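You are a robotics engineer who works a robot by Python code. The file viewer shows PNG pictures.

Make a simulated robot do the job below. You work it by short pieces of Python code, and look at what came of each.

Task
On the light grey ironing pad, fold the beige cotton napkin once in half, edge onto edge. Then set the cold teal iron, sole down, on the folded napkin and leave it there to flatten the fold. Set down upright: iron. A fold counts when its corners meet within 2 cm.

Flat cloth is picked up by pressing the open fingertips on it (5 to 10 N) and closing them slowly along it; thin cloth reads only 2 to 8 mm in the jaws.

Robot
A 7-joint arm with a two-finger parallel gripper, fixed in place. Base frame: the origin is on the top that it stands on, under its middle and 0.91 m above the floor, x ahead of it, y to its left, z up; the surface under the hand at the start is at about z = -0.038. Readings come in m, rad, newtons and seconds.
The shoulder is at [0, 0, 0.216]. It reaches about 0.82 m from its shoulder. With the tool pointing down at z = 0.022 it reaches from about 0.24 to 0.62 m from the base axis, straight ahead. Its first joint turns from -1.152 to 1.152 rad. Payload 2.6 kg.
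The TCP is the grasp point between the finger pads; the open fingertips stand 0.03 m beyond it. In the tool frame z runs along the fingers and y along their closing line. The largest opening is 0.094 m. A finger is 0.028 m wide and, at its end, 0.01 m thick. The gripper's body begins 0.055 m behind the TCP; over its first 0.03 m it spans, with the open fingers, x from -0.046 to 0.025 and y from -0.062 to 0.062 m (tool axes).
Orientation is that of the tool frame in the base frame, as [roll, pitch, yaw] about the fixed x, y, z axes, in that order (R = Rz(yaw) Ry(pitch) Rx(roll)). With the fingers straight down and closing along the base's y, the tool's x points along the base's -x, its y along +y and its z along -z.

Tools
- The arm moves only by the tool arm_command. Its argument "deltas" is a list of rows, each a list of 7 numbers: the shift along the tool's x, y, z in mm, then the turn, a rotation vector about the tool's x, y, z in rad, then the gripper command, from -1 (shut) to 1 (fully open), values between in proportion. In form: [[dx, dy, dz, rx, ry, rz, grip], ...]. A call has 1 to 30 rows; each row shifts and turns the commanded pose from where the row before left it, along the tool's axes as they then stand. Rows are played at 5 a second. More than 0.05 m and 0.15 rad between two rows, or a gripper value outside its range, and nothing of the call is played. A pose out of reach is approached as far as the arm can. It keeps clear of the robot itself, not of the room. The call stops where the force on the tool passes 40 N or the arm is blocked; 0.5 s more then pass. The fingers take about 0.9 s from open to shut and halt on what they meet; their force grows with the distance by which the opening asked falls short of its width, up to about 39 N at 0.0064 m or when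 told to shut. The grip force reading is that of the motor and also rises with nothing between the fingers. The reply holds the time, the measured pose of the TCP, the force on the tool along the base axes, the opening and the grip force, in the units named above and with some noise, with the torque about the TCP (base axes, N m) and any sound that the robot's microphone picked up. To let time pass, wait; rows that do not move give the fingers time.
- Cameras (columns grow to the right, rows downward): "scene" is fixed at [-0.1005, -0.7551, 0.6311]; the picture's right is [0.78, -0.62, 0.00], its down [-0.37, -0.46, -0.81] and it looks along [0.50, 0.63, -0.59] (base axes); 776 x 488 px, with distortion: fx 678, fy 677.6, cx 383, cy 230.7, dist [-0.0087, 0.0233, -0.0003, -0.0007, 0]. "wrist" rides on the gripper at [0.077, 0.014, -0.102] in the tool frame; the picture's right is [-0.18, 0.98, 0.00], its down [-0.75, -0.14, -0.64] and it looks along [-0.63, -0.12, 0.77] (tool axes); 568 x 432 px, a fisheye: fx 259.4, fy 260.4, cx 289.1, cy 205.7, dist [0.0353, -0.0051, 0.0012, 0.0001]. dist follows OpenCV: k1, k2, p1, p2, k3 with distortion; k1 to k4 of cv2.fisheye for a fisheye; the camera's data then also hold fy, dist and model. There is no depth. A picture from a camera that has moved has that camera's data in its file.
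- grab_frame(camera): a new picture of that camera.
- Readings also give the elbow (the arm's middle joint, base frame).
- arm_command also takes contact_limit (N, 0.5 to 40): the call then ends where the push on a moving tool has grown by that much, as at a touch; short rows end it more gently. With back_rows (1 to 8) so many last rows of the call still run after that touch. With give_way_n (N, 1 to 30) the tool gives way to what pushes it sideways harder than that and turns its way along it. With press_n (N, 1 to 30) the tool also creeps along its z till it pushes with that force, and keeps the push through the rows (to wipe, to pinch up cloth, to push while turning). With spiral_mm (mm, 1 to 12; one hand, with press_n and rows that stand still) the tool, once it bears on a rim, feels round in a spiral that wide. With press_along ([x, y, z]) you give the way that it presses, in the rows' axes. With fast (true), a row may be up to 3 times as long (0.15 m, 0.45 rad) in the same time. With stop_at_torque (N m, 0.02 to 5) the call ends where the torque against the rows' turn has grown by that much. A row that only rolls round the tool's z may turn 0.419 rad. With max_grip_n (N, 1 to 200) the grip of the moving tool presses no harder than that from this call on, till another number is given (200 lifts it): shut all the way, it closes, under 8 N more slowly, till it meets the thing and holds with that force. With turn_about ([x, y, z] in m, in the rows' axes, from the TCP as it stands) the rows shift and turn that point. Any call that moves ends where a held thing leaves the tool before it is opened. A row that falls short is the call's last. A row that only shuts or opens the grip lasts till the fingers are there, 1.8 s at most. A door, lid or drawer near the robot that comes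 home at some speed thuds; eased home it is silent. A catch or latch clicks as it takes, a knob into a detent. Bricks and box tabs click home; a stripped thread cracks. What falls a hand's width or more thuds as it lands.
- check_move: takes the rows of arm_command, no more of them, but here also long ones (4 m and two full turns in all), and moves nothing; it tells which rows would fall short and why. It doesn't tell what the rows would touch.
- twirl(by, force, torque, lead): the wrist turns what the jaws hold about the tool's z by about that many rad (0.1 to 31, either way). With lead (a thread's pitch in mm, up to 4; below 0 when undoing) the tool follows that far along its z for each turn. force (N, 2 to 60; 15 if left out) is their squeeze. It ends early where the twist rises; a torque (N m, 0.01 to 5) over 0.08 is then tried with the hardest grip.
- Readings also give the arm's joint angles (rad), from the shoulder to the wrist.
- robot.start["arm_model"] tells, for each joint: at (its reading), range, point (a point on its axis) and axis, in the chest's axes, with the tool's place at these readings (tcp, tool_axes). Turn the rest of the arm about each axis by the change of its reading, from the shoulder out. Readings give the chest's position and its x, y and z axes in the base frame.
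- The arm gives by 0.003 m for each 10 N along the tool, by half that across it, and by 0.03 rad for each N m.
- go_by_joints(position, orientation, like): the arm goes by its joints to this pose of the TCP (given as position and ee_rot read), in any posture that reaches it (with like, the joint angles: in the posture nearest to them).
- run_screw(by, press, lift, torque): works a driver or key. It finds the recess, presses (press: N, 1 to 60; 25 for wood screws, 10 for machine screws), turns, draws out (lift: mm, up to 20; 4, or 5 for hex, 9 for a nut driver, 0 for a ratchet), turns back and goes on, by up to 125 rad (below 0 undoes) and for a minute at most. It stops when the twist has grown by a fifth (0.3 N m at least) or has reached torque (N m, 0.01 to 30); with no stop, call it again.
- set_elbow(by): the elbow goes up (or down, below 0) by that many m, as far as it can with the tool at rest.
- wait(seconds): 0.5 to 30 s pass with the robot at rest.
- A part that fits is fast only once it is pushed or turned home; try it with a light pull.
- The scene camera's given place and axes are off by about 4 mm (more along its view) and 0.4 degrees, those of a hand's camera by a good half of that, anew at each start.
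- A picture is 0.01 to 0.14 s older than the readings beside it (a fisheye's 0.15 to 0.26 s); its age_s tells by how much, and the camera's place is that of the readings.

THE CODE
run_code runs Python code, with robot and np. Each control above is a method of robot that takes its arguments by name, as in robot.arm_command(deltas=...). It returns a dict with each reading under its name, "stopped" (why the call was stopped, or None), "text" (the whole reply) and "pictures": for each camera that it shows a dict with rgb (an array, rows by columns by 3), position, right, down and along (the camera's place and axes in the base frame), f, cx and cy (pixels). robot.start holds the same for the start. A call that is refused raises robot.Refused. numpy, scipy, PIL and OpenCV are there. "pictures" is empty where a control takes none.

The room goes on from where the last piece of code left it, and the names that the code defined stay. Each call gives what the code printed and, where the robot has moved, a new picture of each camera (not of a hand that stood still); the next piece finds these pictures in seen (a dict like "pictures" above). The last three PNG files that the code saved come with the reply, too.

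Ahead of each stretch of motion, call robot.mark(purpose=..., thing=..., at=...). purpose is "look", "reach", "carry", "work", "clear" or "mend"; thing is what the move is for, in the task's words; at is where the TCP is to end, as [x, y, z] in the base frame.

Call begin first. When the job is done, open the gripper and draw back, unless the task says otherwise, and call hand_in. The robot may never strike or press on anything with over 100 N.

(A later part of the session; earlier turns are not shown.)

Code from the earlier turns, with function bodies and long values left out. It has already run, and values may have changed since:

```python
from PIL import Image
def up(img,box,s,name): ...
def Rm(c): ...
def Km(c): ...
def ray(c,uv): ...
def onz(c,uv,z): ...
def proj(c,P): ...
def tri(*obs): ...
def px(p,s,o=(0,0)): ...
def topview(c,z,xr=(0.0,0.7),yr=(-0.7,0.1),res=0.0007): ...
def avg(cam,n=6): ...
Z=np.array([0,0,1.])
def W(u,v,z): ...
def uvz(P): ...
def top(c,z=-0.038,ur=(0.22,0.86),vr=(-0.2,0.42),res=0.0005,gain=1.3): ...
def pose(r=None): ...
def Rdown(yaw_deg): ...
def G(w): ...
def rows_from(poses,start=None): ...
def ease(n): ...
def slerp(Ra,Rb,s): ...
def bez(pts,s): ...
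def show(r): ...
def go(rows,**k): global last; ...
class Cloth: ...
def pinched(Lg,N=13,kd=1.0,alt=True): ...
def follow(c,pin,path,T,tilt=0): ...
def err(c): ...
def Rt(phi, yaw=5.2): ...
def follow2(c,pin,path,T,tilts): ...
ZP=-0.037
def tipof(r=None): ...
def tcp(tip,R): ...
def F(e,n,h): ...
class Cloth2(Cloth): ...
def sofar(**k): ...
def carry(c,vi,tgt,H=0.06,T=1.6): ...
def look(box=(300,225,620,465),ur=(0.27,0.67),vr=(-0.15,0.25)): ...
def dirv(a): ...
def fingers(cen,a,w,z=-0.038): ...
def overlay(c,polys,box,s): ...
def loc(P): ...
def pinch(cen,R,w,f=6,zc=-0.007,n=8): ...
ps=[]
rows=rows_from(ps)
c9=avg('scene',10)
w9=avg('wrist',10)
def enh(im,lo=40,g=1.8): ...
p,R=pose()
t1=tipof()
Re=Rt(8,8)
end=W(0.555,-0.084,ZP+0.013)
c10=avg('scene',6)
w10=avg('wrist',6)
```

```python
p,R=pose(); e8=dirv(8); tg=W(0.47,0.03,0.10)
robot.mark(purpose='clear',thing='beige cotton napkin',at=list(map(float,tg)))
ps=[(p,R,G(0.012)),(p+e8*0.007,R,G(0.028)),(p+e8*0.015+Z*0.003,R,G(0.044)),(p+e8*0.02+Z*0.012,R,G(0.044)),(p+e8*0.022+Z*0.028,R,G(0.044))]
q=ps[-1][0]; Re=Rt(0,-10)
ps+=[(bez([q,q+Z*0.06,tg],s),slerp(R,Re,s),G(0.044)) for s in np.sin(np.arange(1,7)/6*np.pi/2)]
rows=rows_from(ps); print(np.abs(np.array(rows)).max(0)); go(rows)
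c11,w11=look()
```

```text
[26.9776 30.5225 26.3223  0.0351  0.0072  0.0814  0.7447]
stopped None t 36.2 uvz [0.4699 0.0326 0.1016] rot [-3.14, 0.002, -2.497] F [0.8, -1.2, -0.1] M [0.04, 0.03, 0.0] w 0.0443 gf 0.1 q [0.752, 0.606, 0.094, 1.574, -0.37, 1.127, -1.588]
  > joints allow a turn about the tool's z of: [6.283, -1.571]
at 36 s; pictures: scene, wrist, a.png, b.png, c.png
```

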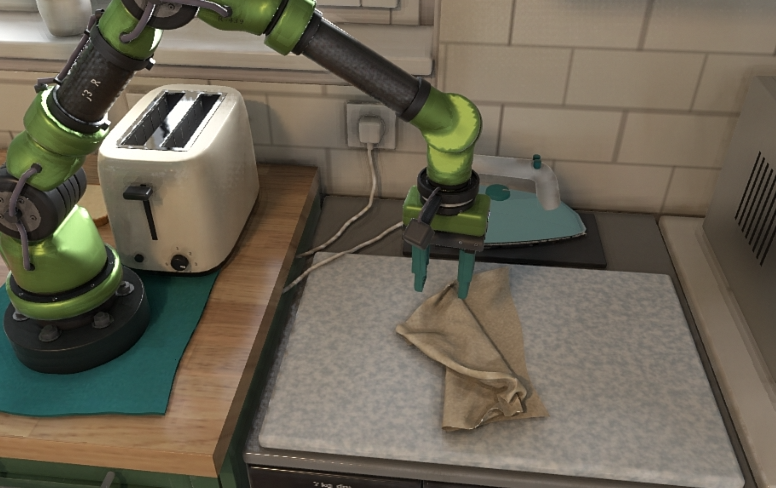

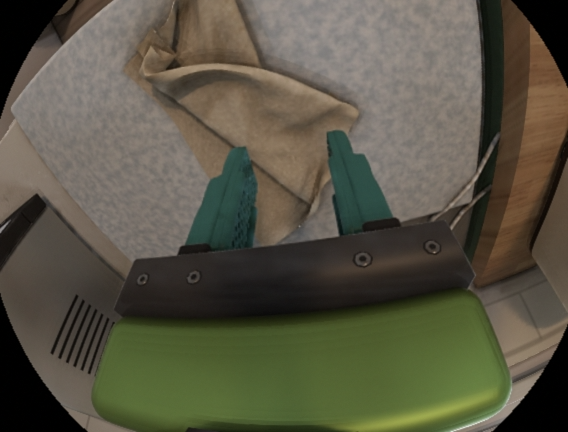

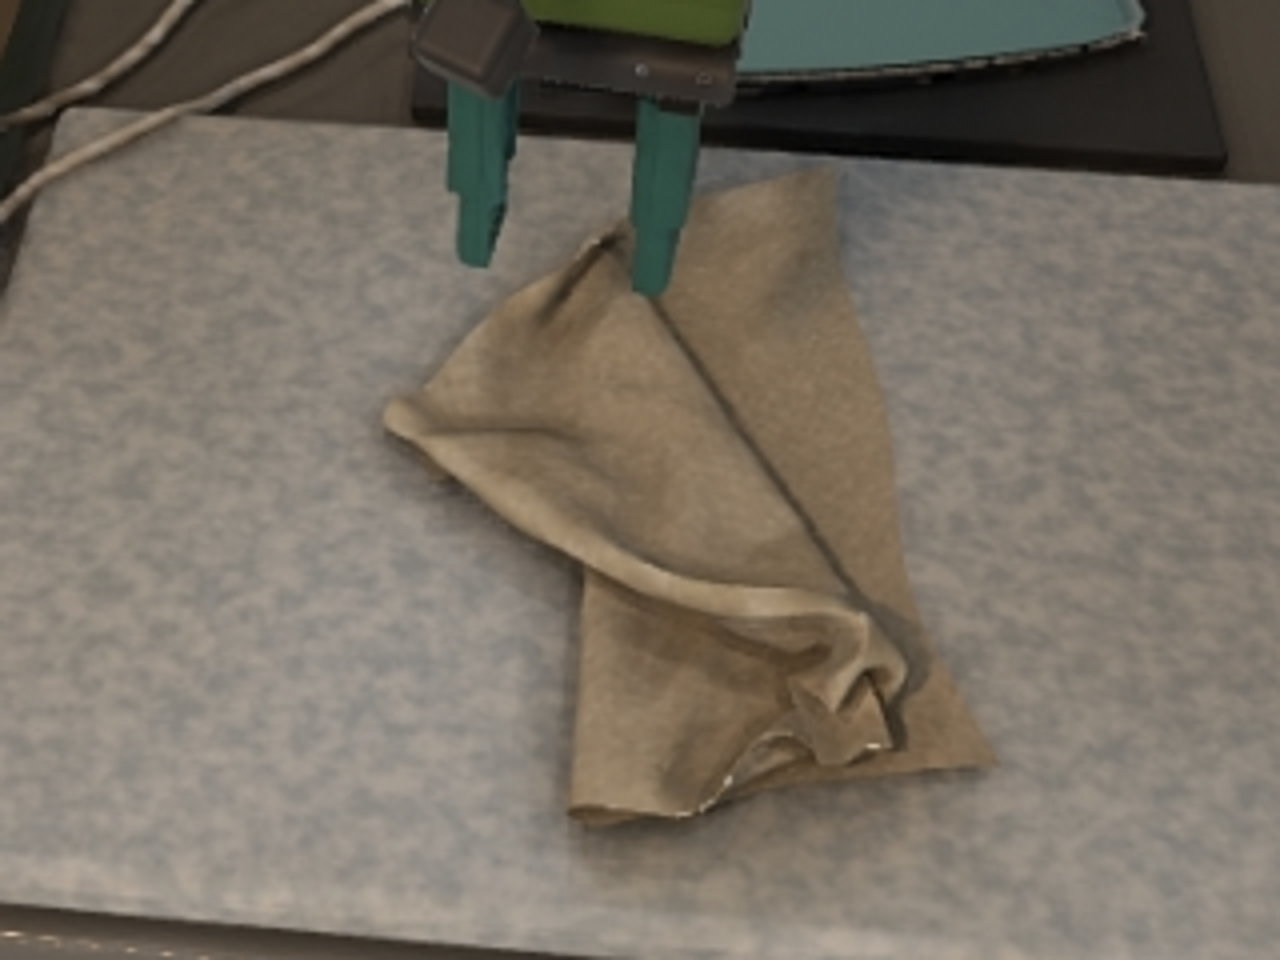

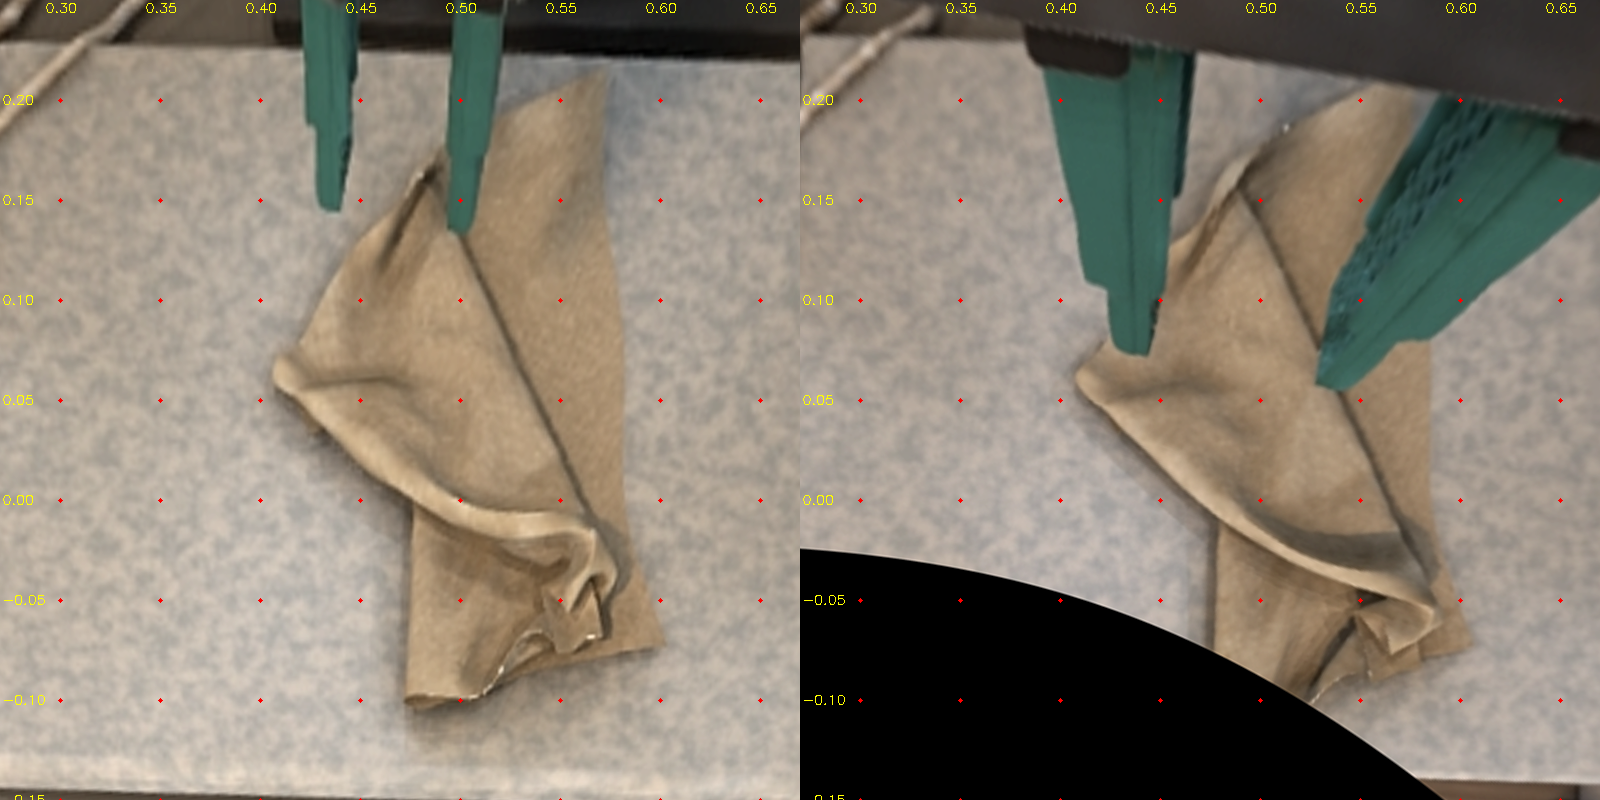

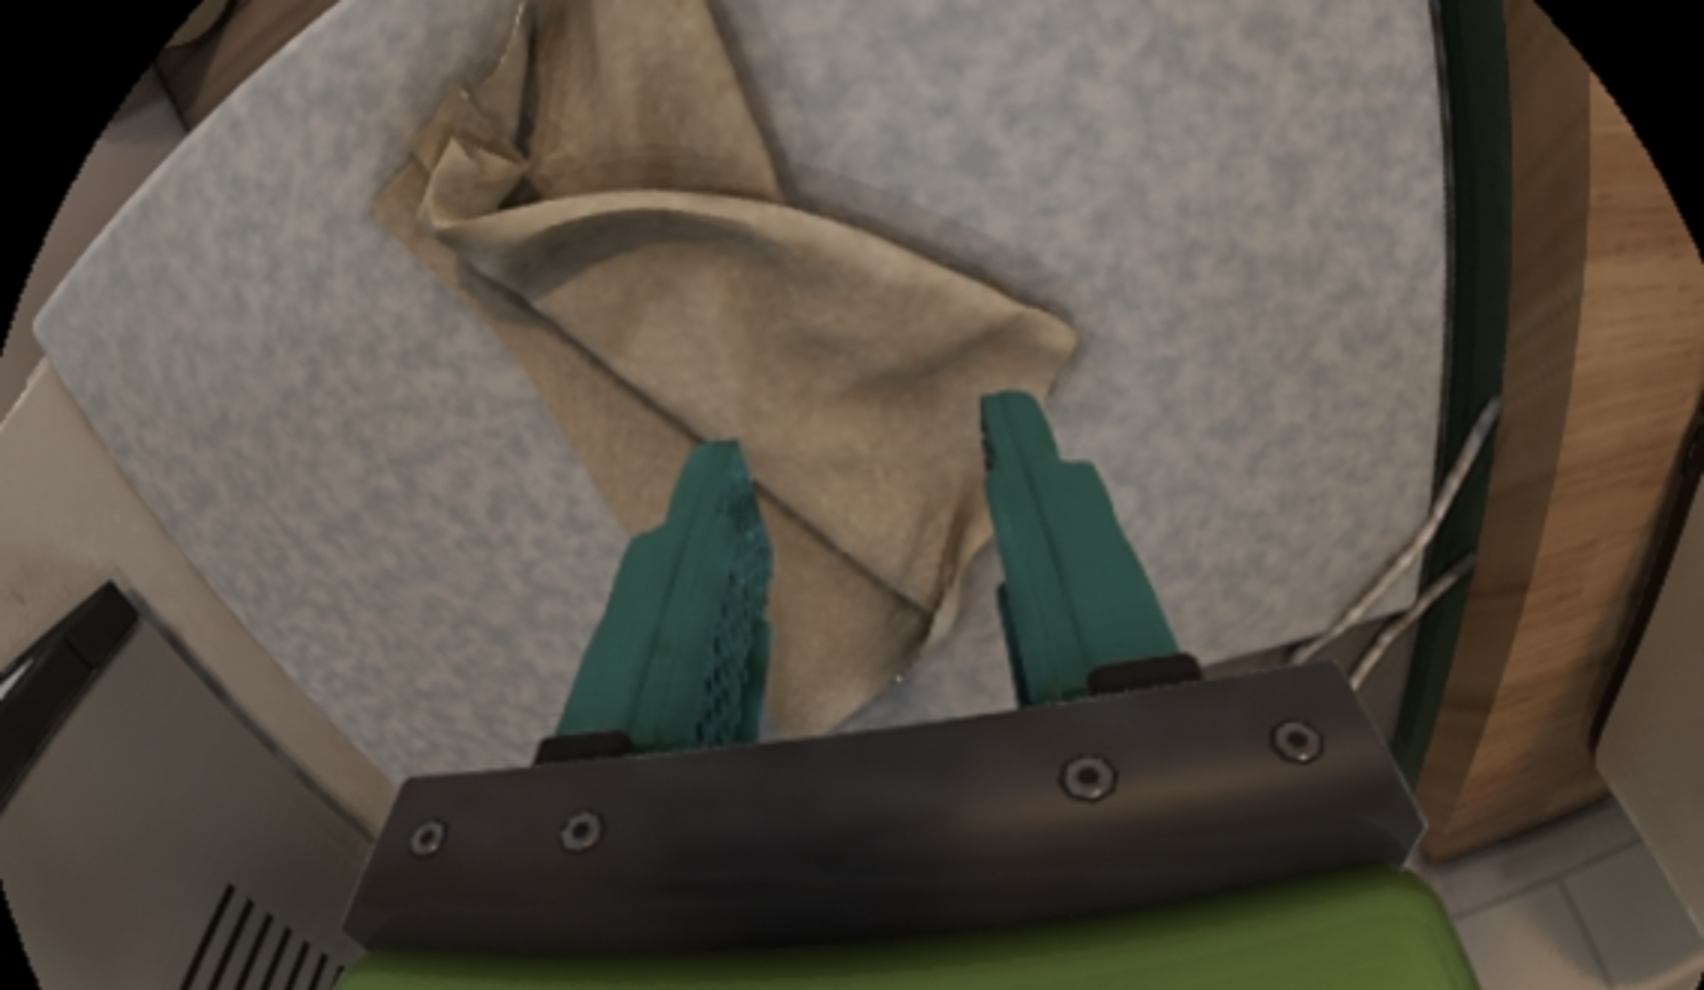

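```python
c11=avg('scene',12);w11=avg('wrist',12)
up(enh(c11['rgb']),(460,355,560,435),14,'a.png');up(enh(w11['rgb']),(110,0,230,110),12,'b.png');
a_=enh(c11['rgb'])[300:380,385:485];b_=enh(w11['rgb'])[65:145,280:380]
Image.fromarray(np.hstack([a_,b_])).resize((2000,800),Image.BICUBIC).save('c.png')
```

```text
at 36 s; pictures: a.png, b.png, c.png
```

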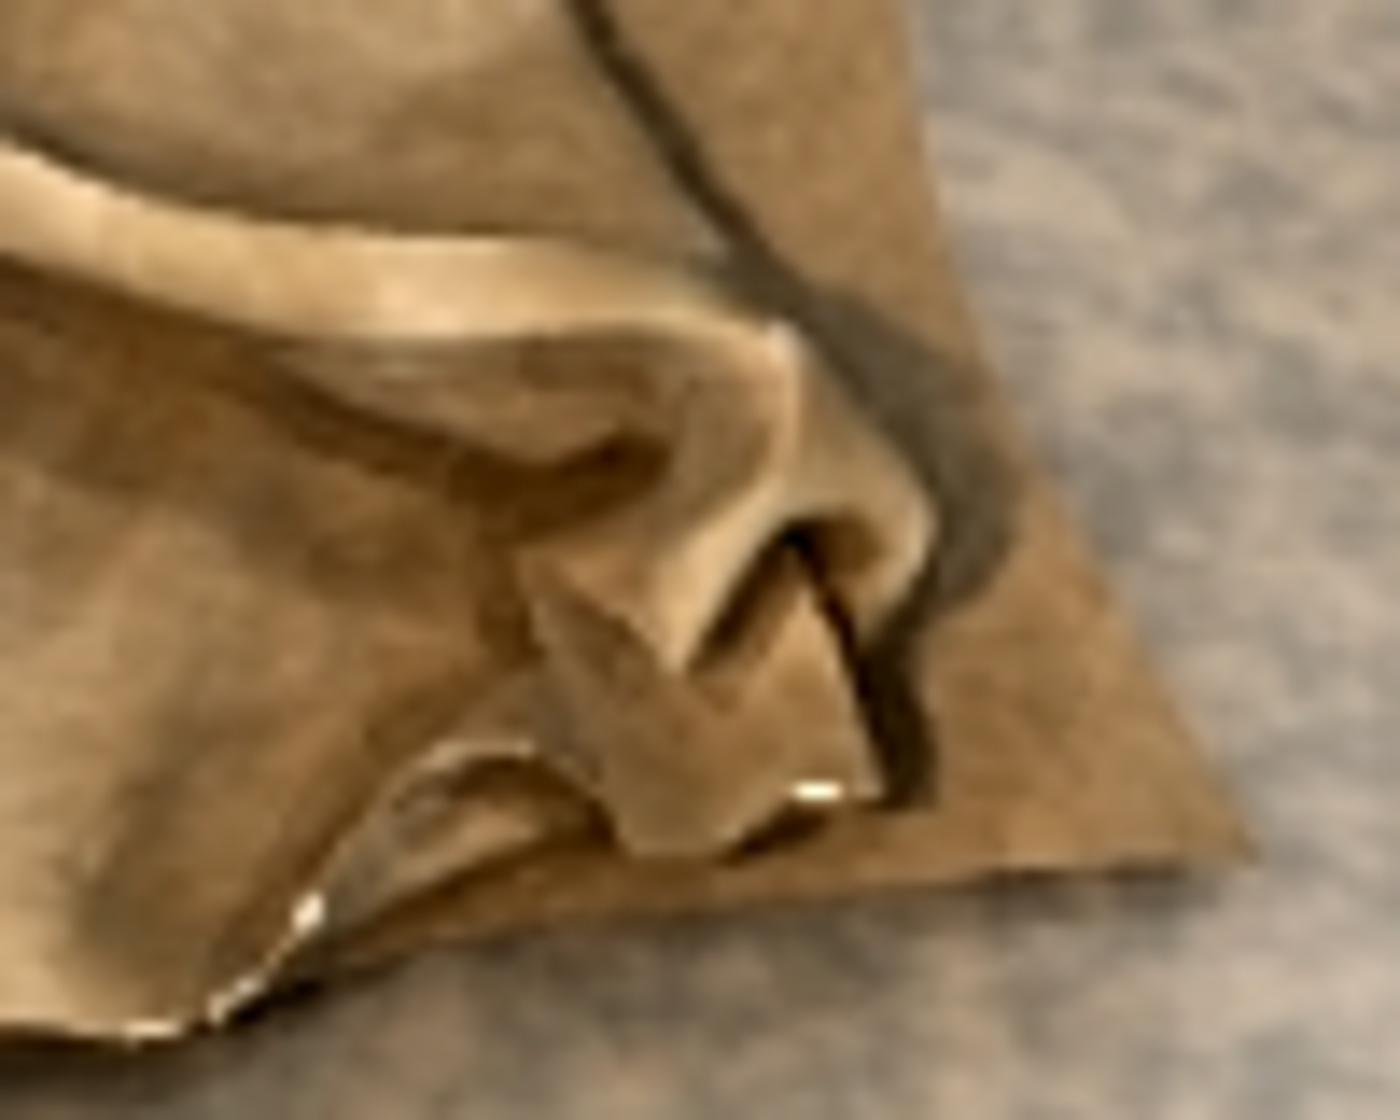

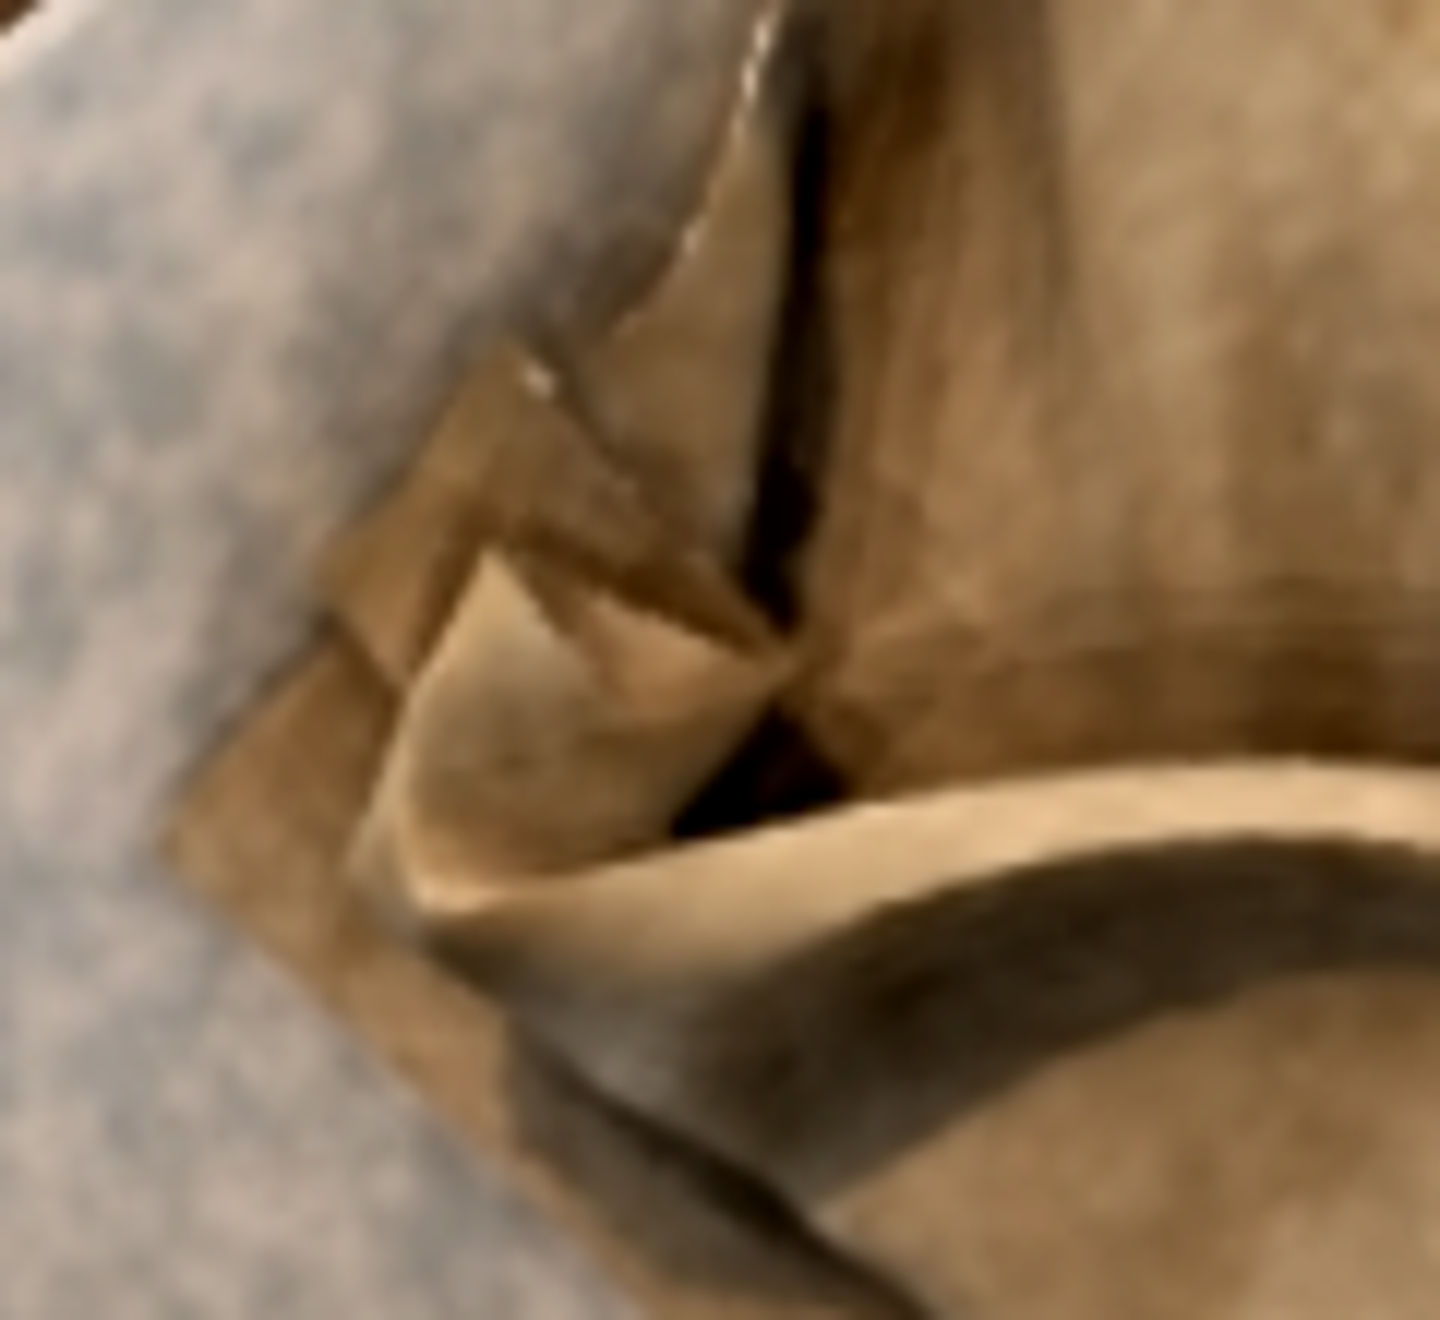

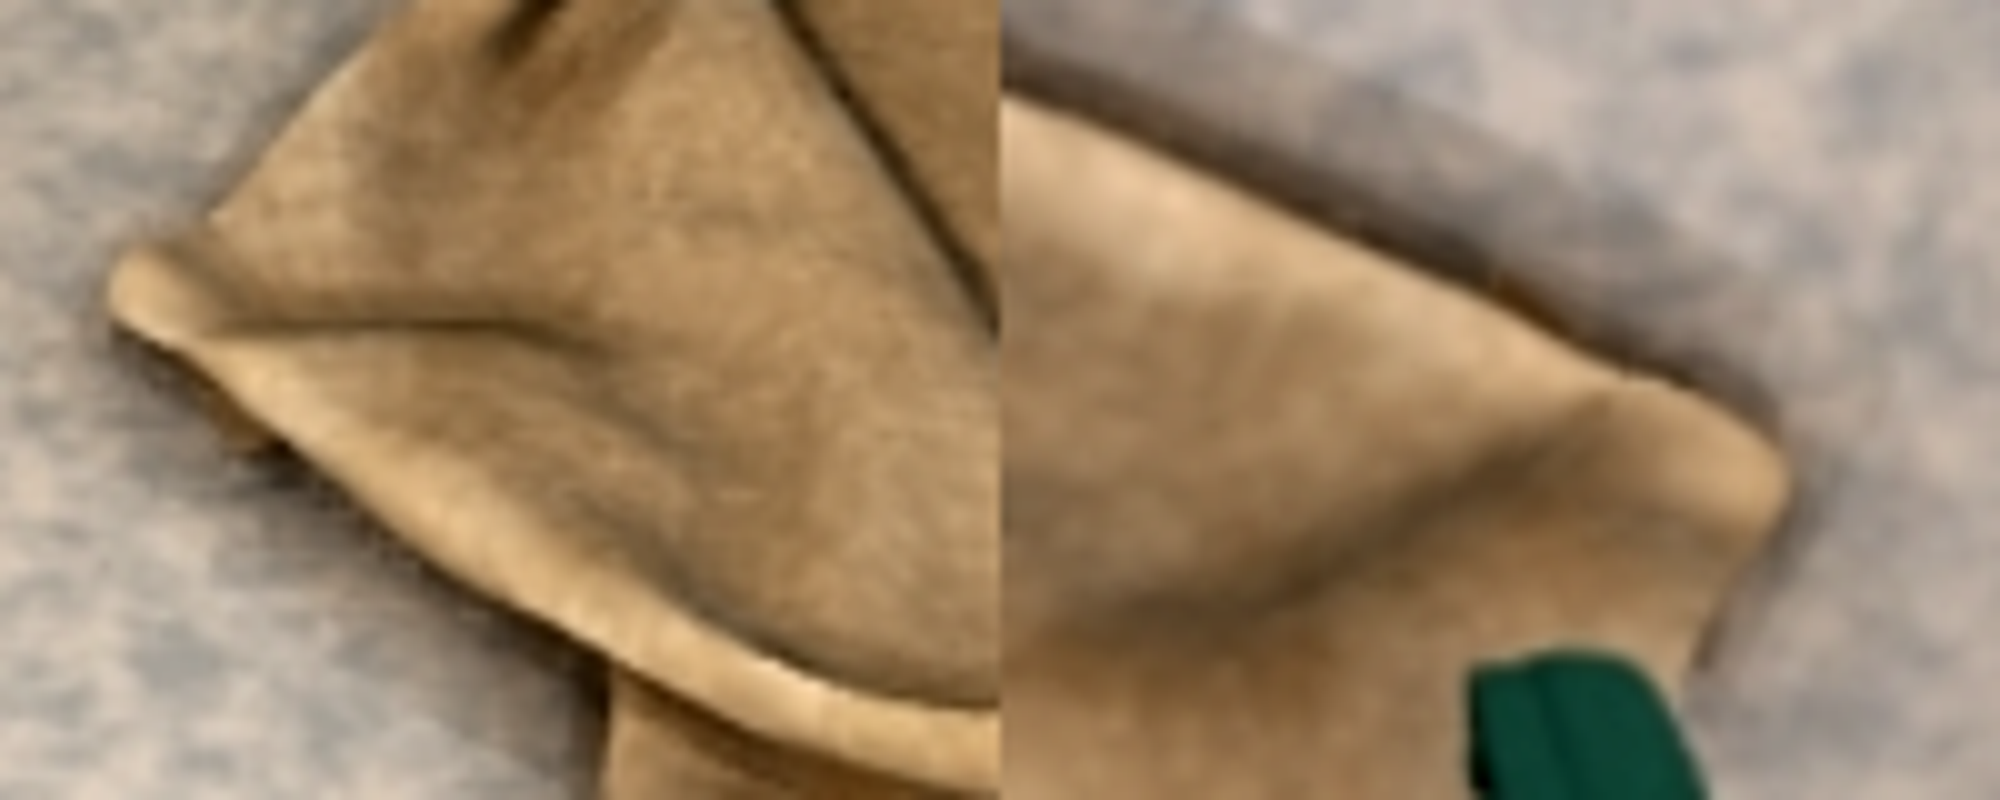

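```python
sc_=lambda p:px(p,14,(460,355)); wr_=lambda p:px(p,12,(110,0))
for k,a_,b_ in [('C',(1257,857),(160,848)),('D',(884,795),(315,575)),('dip',(640,852),(510,345)),('crumple tip',(680,672),(488,548)),('crumple 2',(520,560),(800,655)),('roll end',(785,335),(425,905)),('front',(935,520),(348,872)),('arch',(470,745),(600,340))]:
    P,e=tri((c11,sc_(a_)),(w11,wr_(b_))); print(k,uvz(P),e, uvz(onz(c11,sc_(a_),-0.036))[:2])
for k,a_,b_ in [('A tip',(235,452),(497,277)),('A roll',(110,300),(788,480))]:
    P,e=tri((c11,px(a_,10,(385,300))),(w11,px(b_,10,(280,65)))); print(k,uvz(P),e)
Image.fromarray(np.hstack([top(c11,z=-0.034,ur=(0.5,0.63),vr=(-0.12,0.01),res=0.00015),top(w11,z=-0.034,ur=(0.5,0.63),vr=(-0.12,0.01),res=0.00015)])).save('a.png')
```

```text
C [ 0.6038 -0.0725 -0.0369] [0.0012 0.0012] [ 0.6025 -0.0741]
D [ 0.5692 -0.0809 -0.0215] [0.0013 0.0013] [ 0.5707 -0.0699]
dip [ 0.5479 -0.0873 -0.0236] [0.0008 0.0008] [ 0.5491 -0.0777]
crumple tip [ 0.552  -0.074  -0.0153] [0.0016 0.0016] [ 0.5539 -0.0576]
crumple 2 [ 0.5395 -0.0553 -0.0246] [0.0008 0.0008] [ 0.5405 -0.046 ]
roll end [ 0.5598 -0.0527  0.0038] [0.0011 0.0011] [ 0.5662 -0.0176]
front [ 0.5738 -0.0589 -0.0118] [0.0008 0.0008] [ 0.578  -0.0385]
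arch [ 0.5351 -0.0827 -0.0151] [0.0032 0.0032] [ 0.5349 -0.0672]
A tip [ 0.4273  0.0343 -0.0391] [0.0019 0.0019]
A roll [ 0.4068  0.0635 -0.0403] [0.0004 0.0004]
at 36 s; pictures: a.png
```

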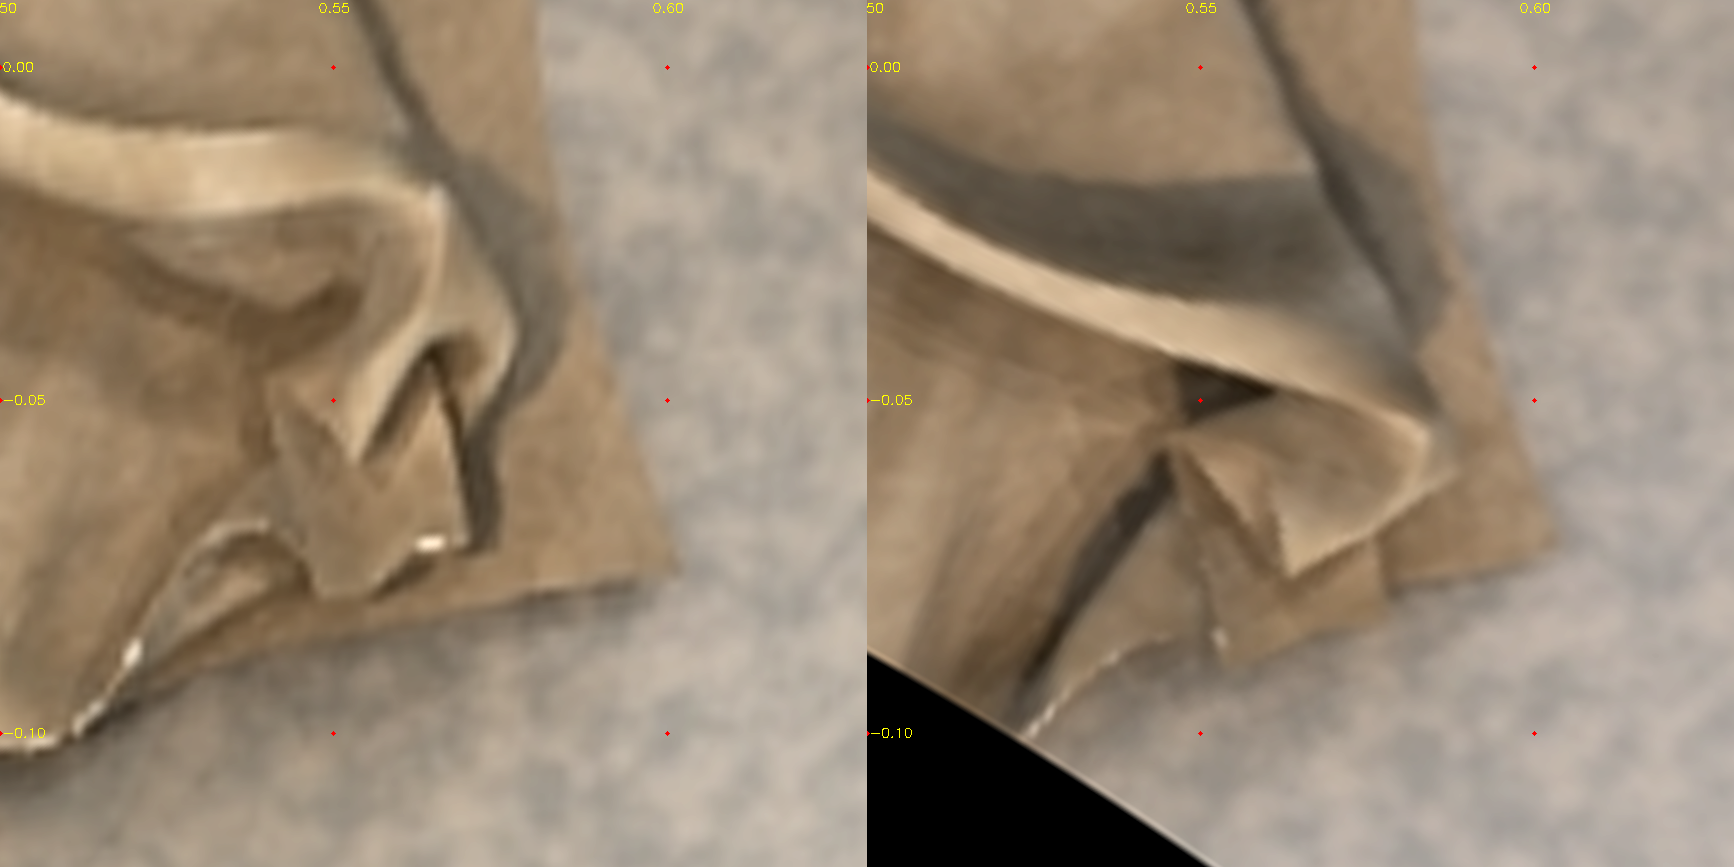

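```python
At=W(0.4273,0.0343,0); RA=Rt(0,-55); p,R=pose(); tg=At-dirv(35)*0.026+Z*0.018
robot.mark(purpose='mend',thing='beige cotton napkin',at=list(map(float,At-dirv(35)*0.006+Z*-0.007)))
rows=rows_from([(bez([p,tg+Z*0.07,tg],s),slerp(R,RA,s),G(0.036)) for s in ease(9)]); print(np.abs(np.array(rows)).max(0)); go(rows)
c12=avg('scene',4);w12=avg('wrist',8)
up(enh(w12['rgb']),(170,70,420,260),6,'a.png')
```

```text
[ 7.7514 12.6554 16.734   0.0001  0.0004  0.1365  0.234 ]
stopped None t 38.4 uvz [0.4052 0.0189 0.0177] rot [3.138, 0.001, 2.993] F [-0.4, 0.3, 0.1] M [0.0, 0.0, -0.04] w 0.0361 gf 0.0 q [0.649, 0.62, -0.073, 1.901, -0.11, 0.728, -0.815]
  > joints allow a turn about the tool's z of: [5.585, -2.618]
at 38 s; pictures: scene, wrist, a.png
```

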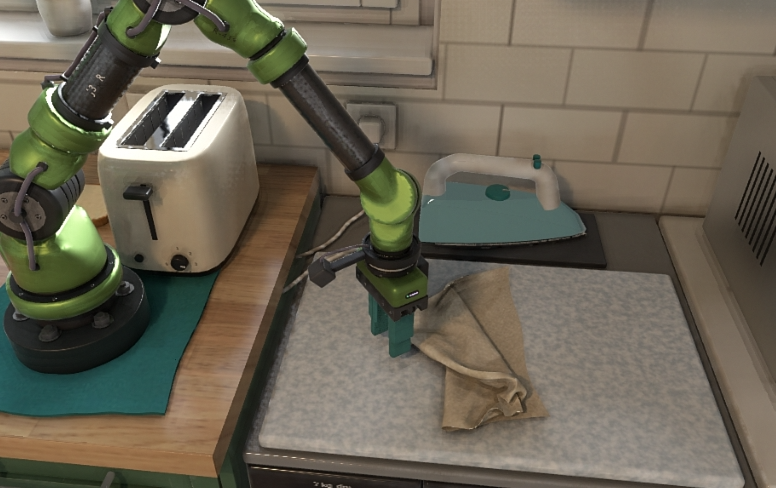

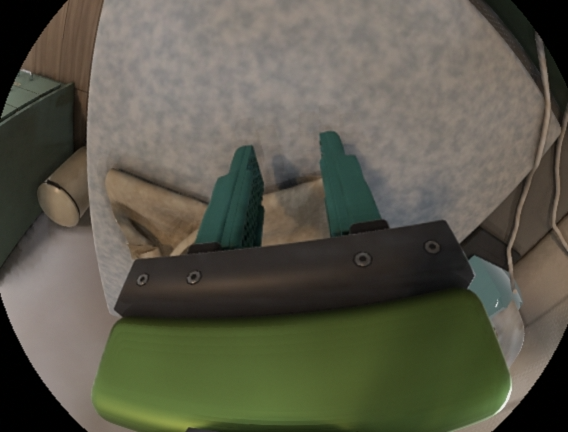

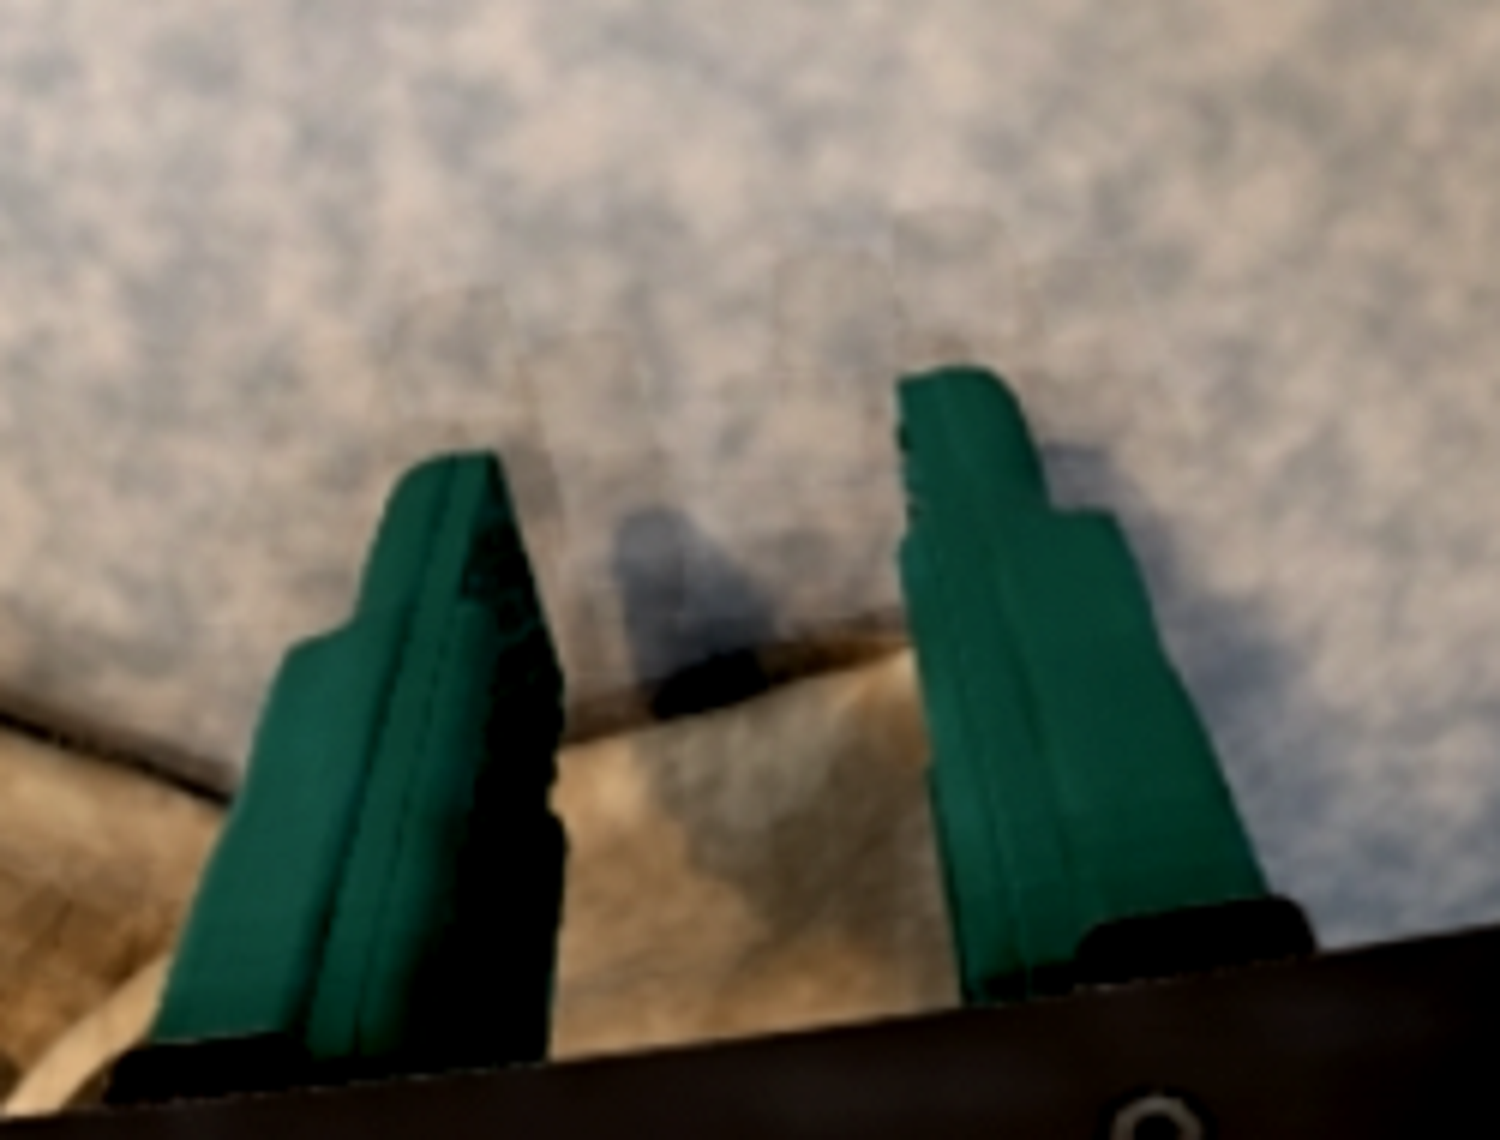

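```python
w12=avg('wrist',16)
im=(255*(w12['rgb']/255.)**0.6); up(np.clip((im-70)*2,0,255).astype(np.uint8),(250,150,335,215),16,'a.png')
def locA(P): d=P-At; return np.array([d@dirv(35),d@dirv(125),P[2]+0.038])
for q in [(650,682),(655,715),(760,655),(880,635),(565,742),(760,695),(905,650)]: print(q,locA(onz(w12,px(q,6,(170,70)),-0.038)),locA(onz(w12,px(q,6,(170,70)),-0.028)))
print(locA(tipof()))
for q in [(235,452),(280,438),(190,355),(110,300)]: print(q,locA(onz(c11,px(q,10,(385,300)),-0.038)),locA(onz(c11,px(q,10,(385,300)),-0.028)))
for q in [(497,277),(497,300),(620,380),(300,200)]: print(q,locA(onz(w11,px(q,10,(280,65)),-0.038)),locA(onz(w11,px(q,10,(280,65)),-0.028)))
```

```text
(650, 682) [ 0.0025 -0.0135  0.    ] [-0.0042 -0.0116  0.01  ]
(655, 715) [ 0.0076 -0.0139  0.    ] [ 0.0005 -0.0121  0.01  ]
(760, 655) [0.0012 0.0006 0.    ] [-0.0055  0.0015  0.01  ]
(880, 635) [ 0.0011  0.0155 -0.    ] [-0.0056  0.0155  0.01  ]
(565, 742) [ 0.0095 -0.0261  0.    ] [ 0.0023 -0.0235  0.01  ]
(760, 695) [ 0.0071 -0.0004  0.    ] [0.     0.0006 0.01  ]
(905, 650) [0.0038 0.0182 0.    ] [-0.0031  0.018   0.01  ]
[-0.0269  0.0001  0.0257]
(235, 452) [-0.0021  0.0003 -0.    ] [-0.0075 -0.0078  0.01  ]
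(280, 438) [ 0.0046 -0.0005 -0.    ] [-0.0009 -0.0087  0.01  ]
(190, 355) [ 0.0024  0.0192 -0.    ] [-0.003   0.0107  0.01  ]
(110, 300) [-0.0015  0.034  -0.    ] [-0.0069  0.0253  0.01  ]
(497, 277) [ 0.0013 -0.0015 -0.    ] [-0.0001 -0.0043  0.01  ]
(497, 300) [ 0.0031 -0.0001 -0.    ] [ 0.0016 -0.0029  0.01  ]
(620, 380) [ 0.0022  0.0144 -0.    ] [0.0008 0.011  0.01  ]
(300, 200) [ 0.0062 -0.0208 -0.    ] [ 0.0046 -0.0228  0.01  ]
at 38 s; pictures: a.png
```

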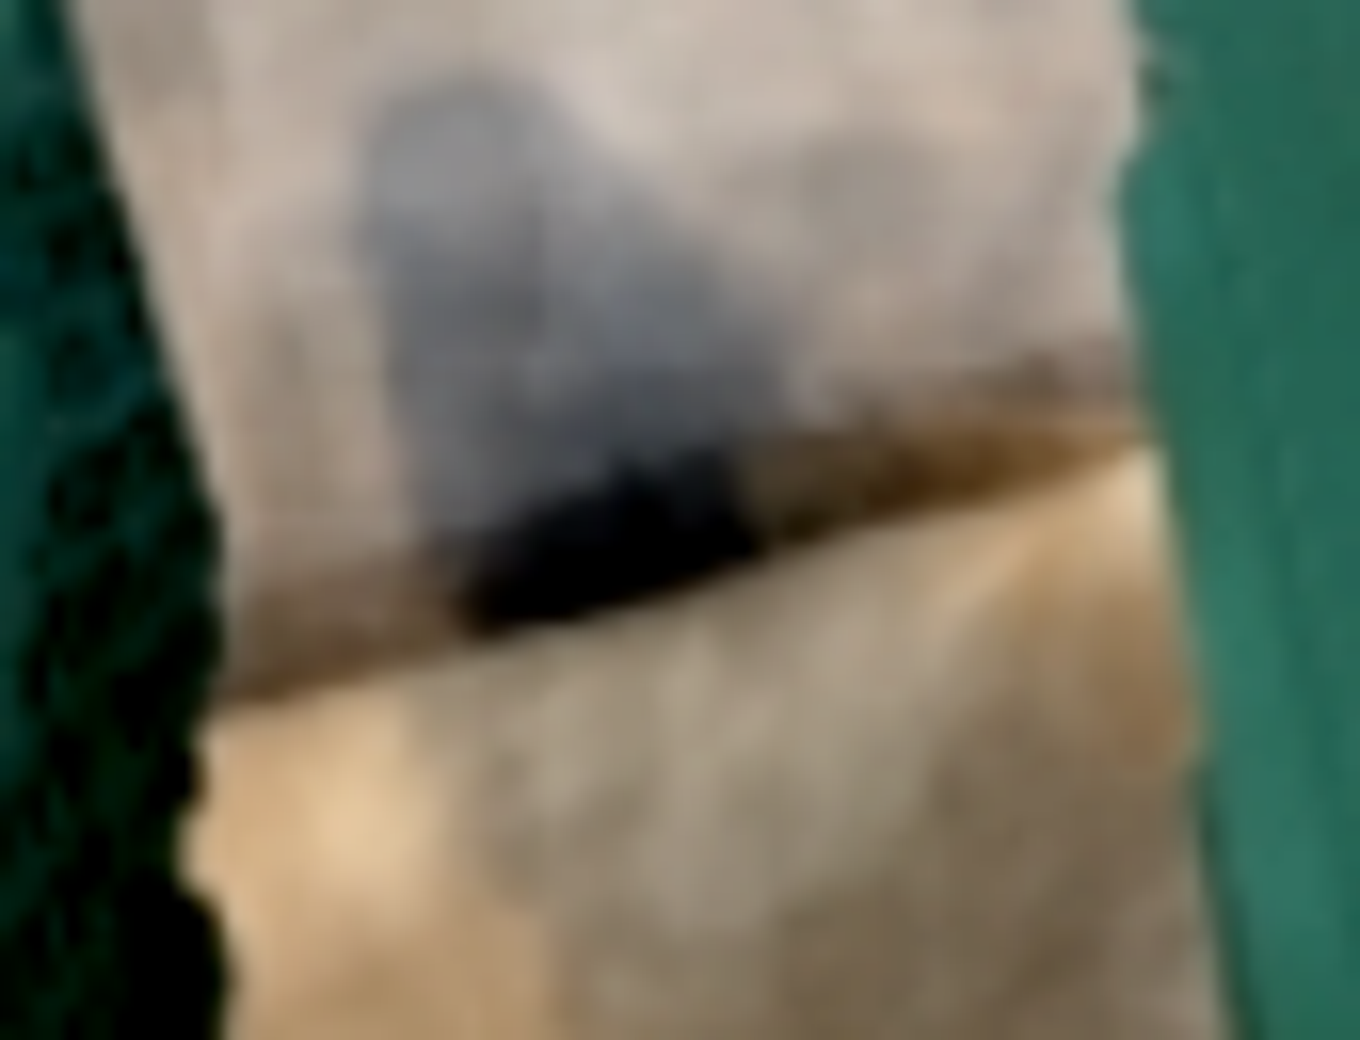

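```python
p,R=pose(); q1=At+dirv(35)*-0.019+dirv(125)*0.005+Z*-0.0042; q2=At+dirv(35)*-0.003+dirv(125)*0.005+Z*-0.0042
ps=[(p+(q1-p)*0.4,RA,G(0.015)),(p+(q1-p)*0.8,RA,-1),(q1,RA,-1)]+[(q1+(q2-q1)*s,RA,-1) for s in(0.25,0.55,0.85,1)]
go(rows_from(ps))
go([[0,0,0,0,0,0,-1]]*4,press_n=3.5)
c13=avg('scene',6);w13=avg('wrist',6)
up(enh(w13['rgb']),(170,70,420,260),6,'a.png');up(enh(c13['rgb']),(370,280,500,390),10,'b.png');print(locA(tipof()))
```

```text
stopped None t 40.3 uvz [ 0.4212  0.0352 -0.0051] rot [-3.137, -0.003, 3.005] F [0.0, 0.6, -0.1] M [-0.02, 0.03, 0.02] w 0.0001 gf 30.7 q [0.606, 0.71, -0.073, 1.822, -0.11, 0.712, -0.77]
  > joints allow a turn about the tool's z of: [5.411, -2.618]
stopped None t 41.3 uvz [ 0.4202  0.0357 -0.0066] rot [-3.137, -0.001, 3.005] F [-0.5, 0.8, 2.4] M [0.01, -0.01, 0.02] w 0.0001 gf 30.3 q [0.607, 0.714, -0.072, 1.824, -0.106, 0.705, -0.77]
  > mean force: [-0.61, 0.31, 2.51]
  > joints allow a turn about the tool's z of: [5.411, -2.618]
[-0.005   0.005   0.0014]
at 41 s; pictures: scene, wrist, a.png, b.png
```

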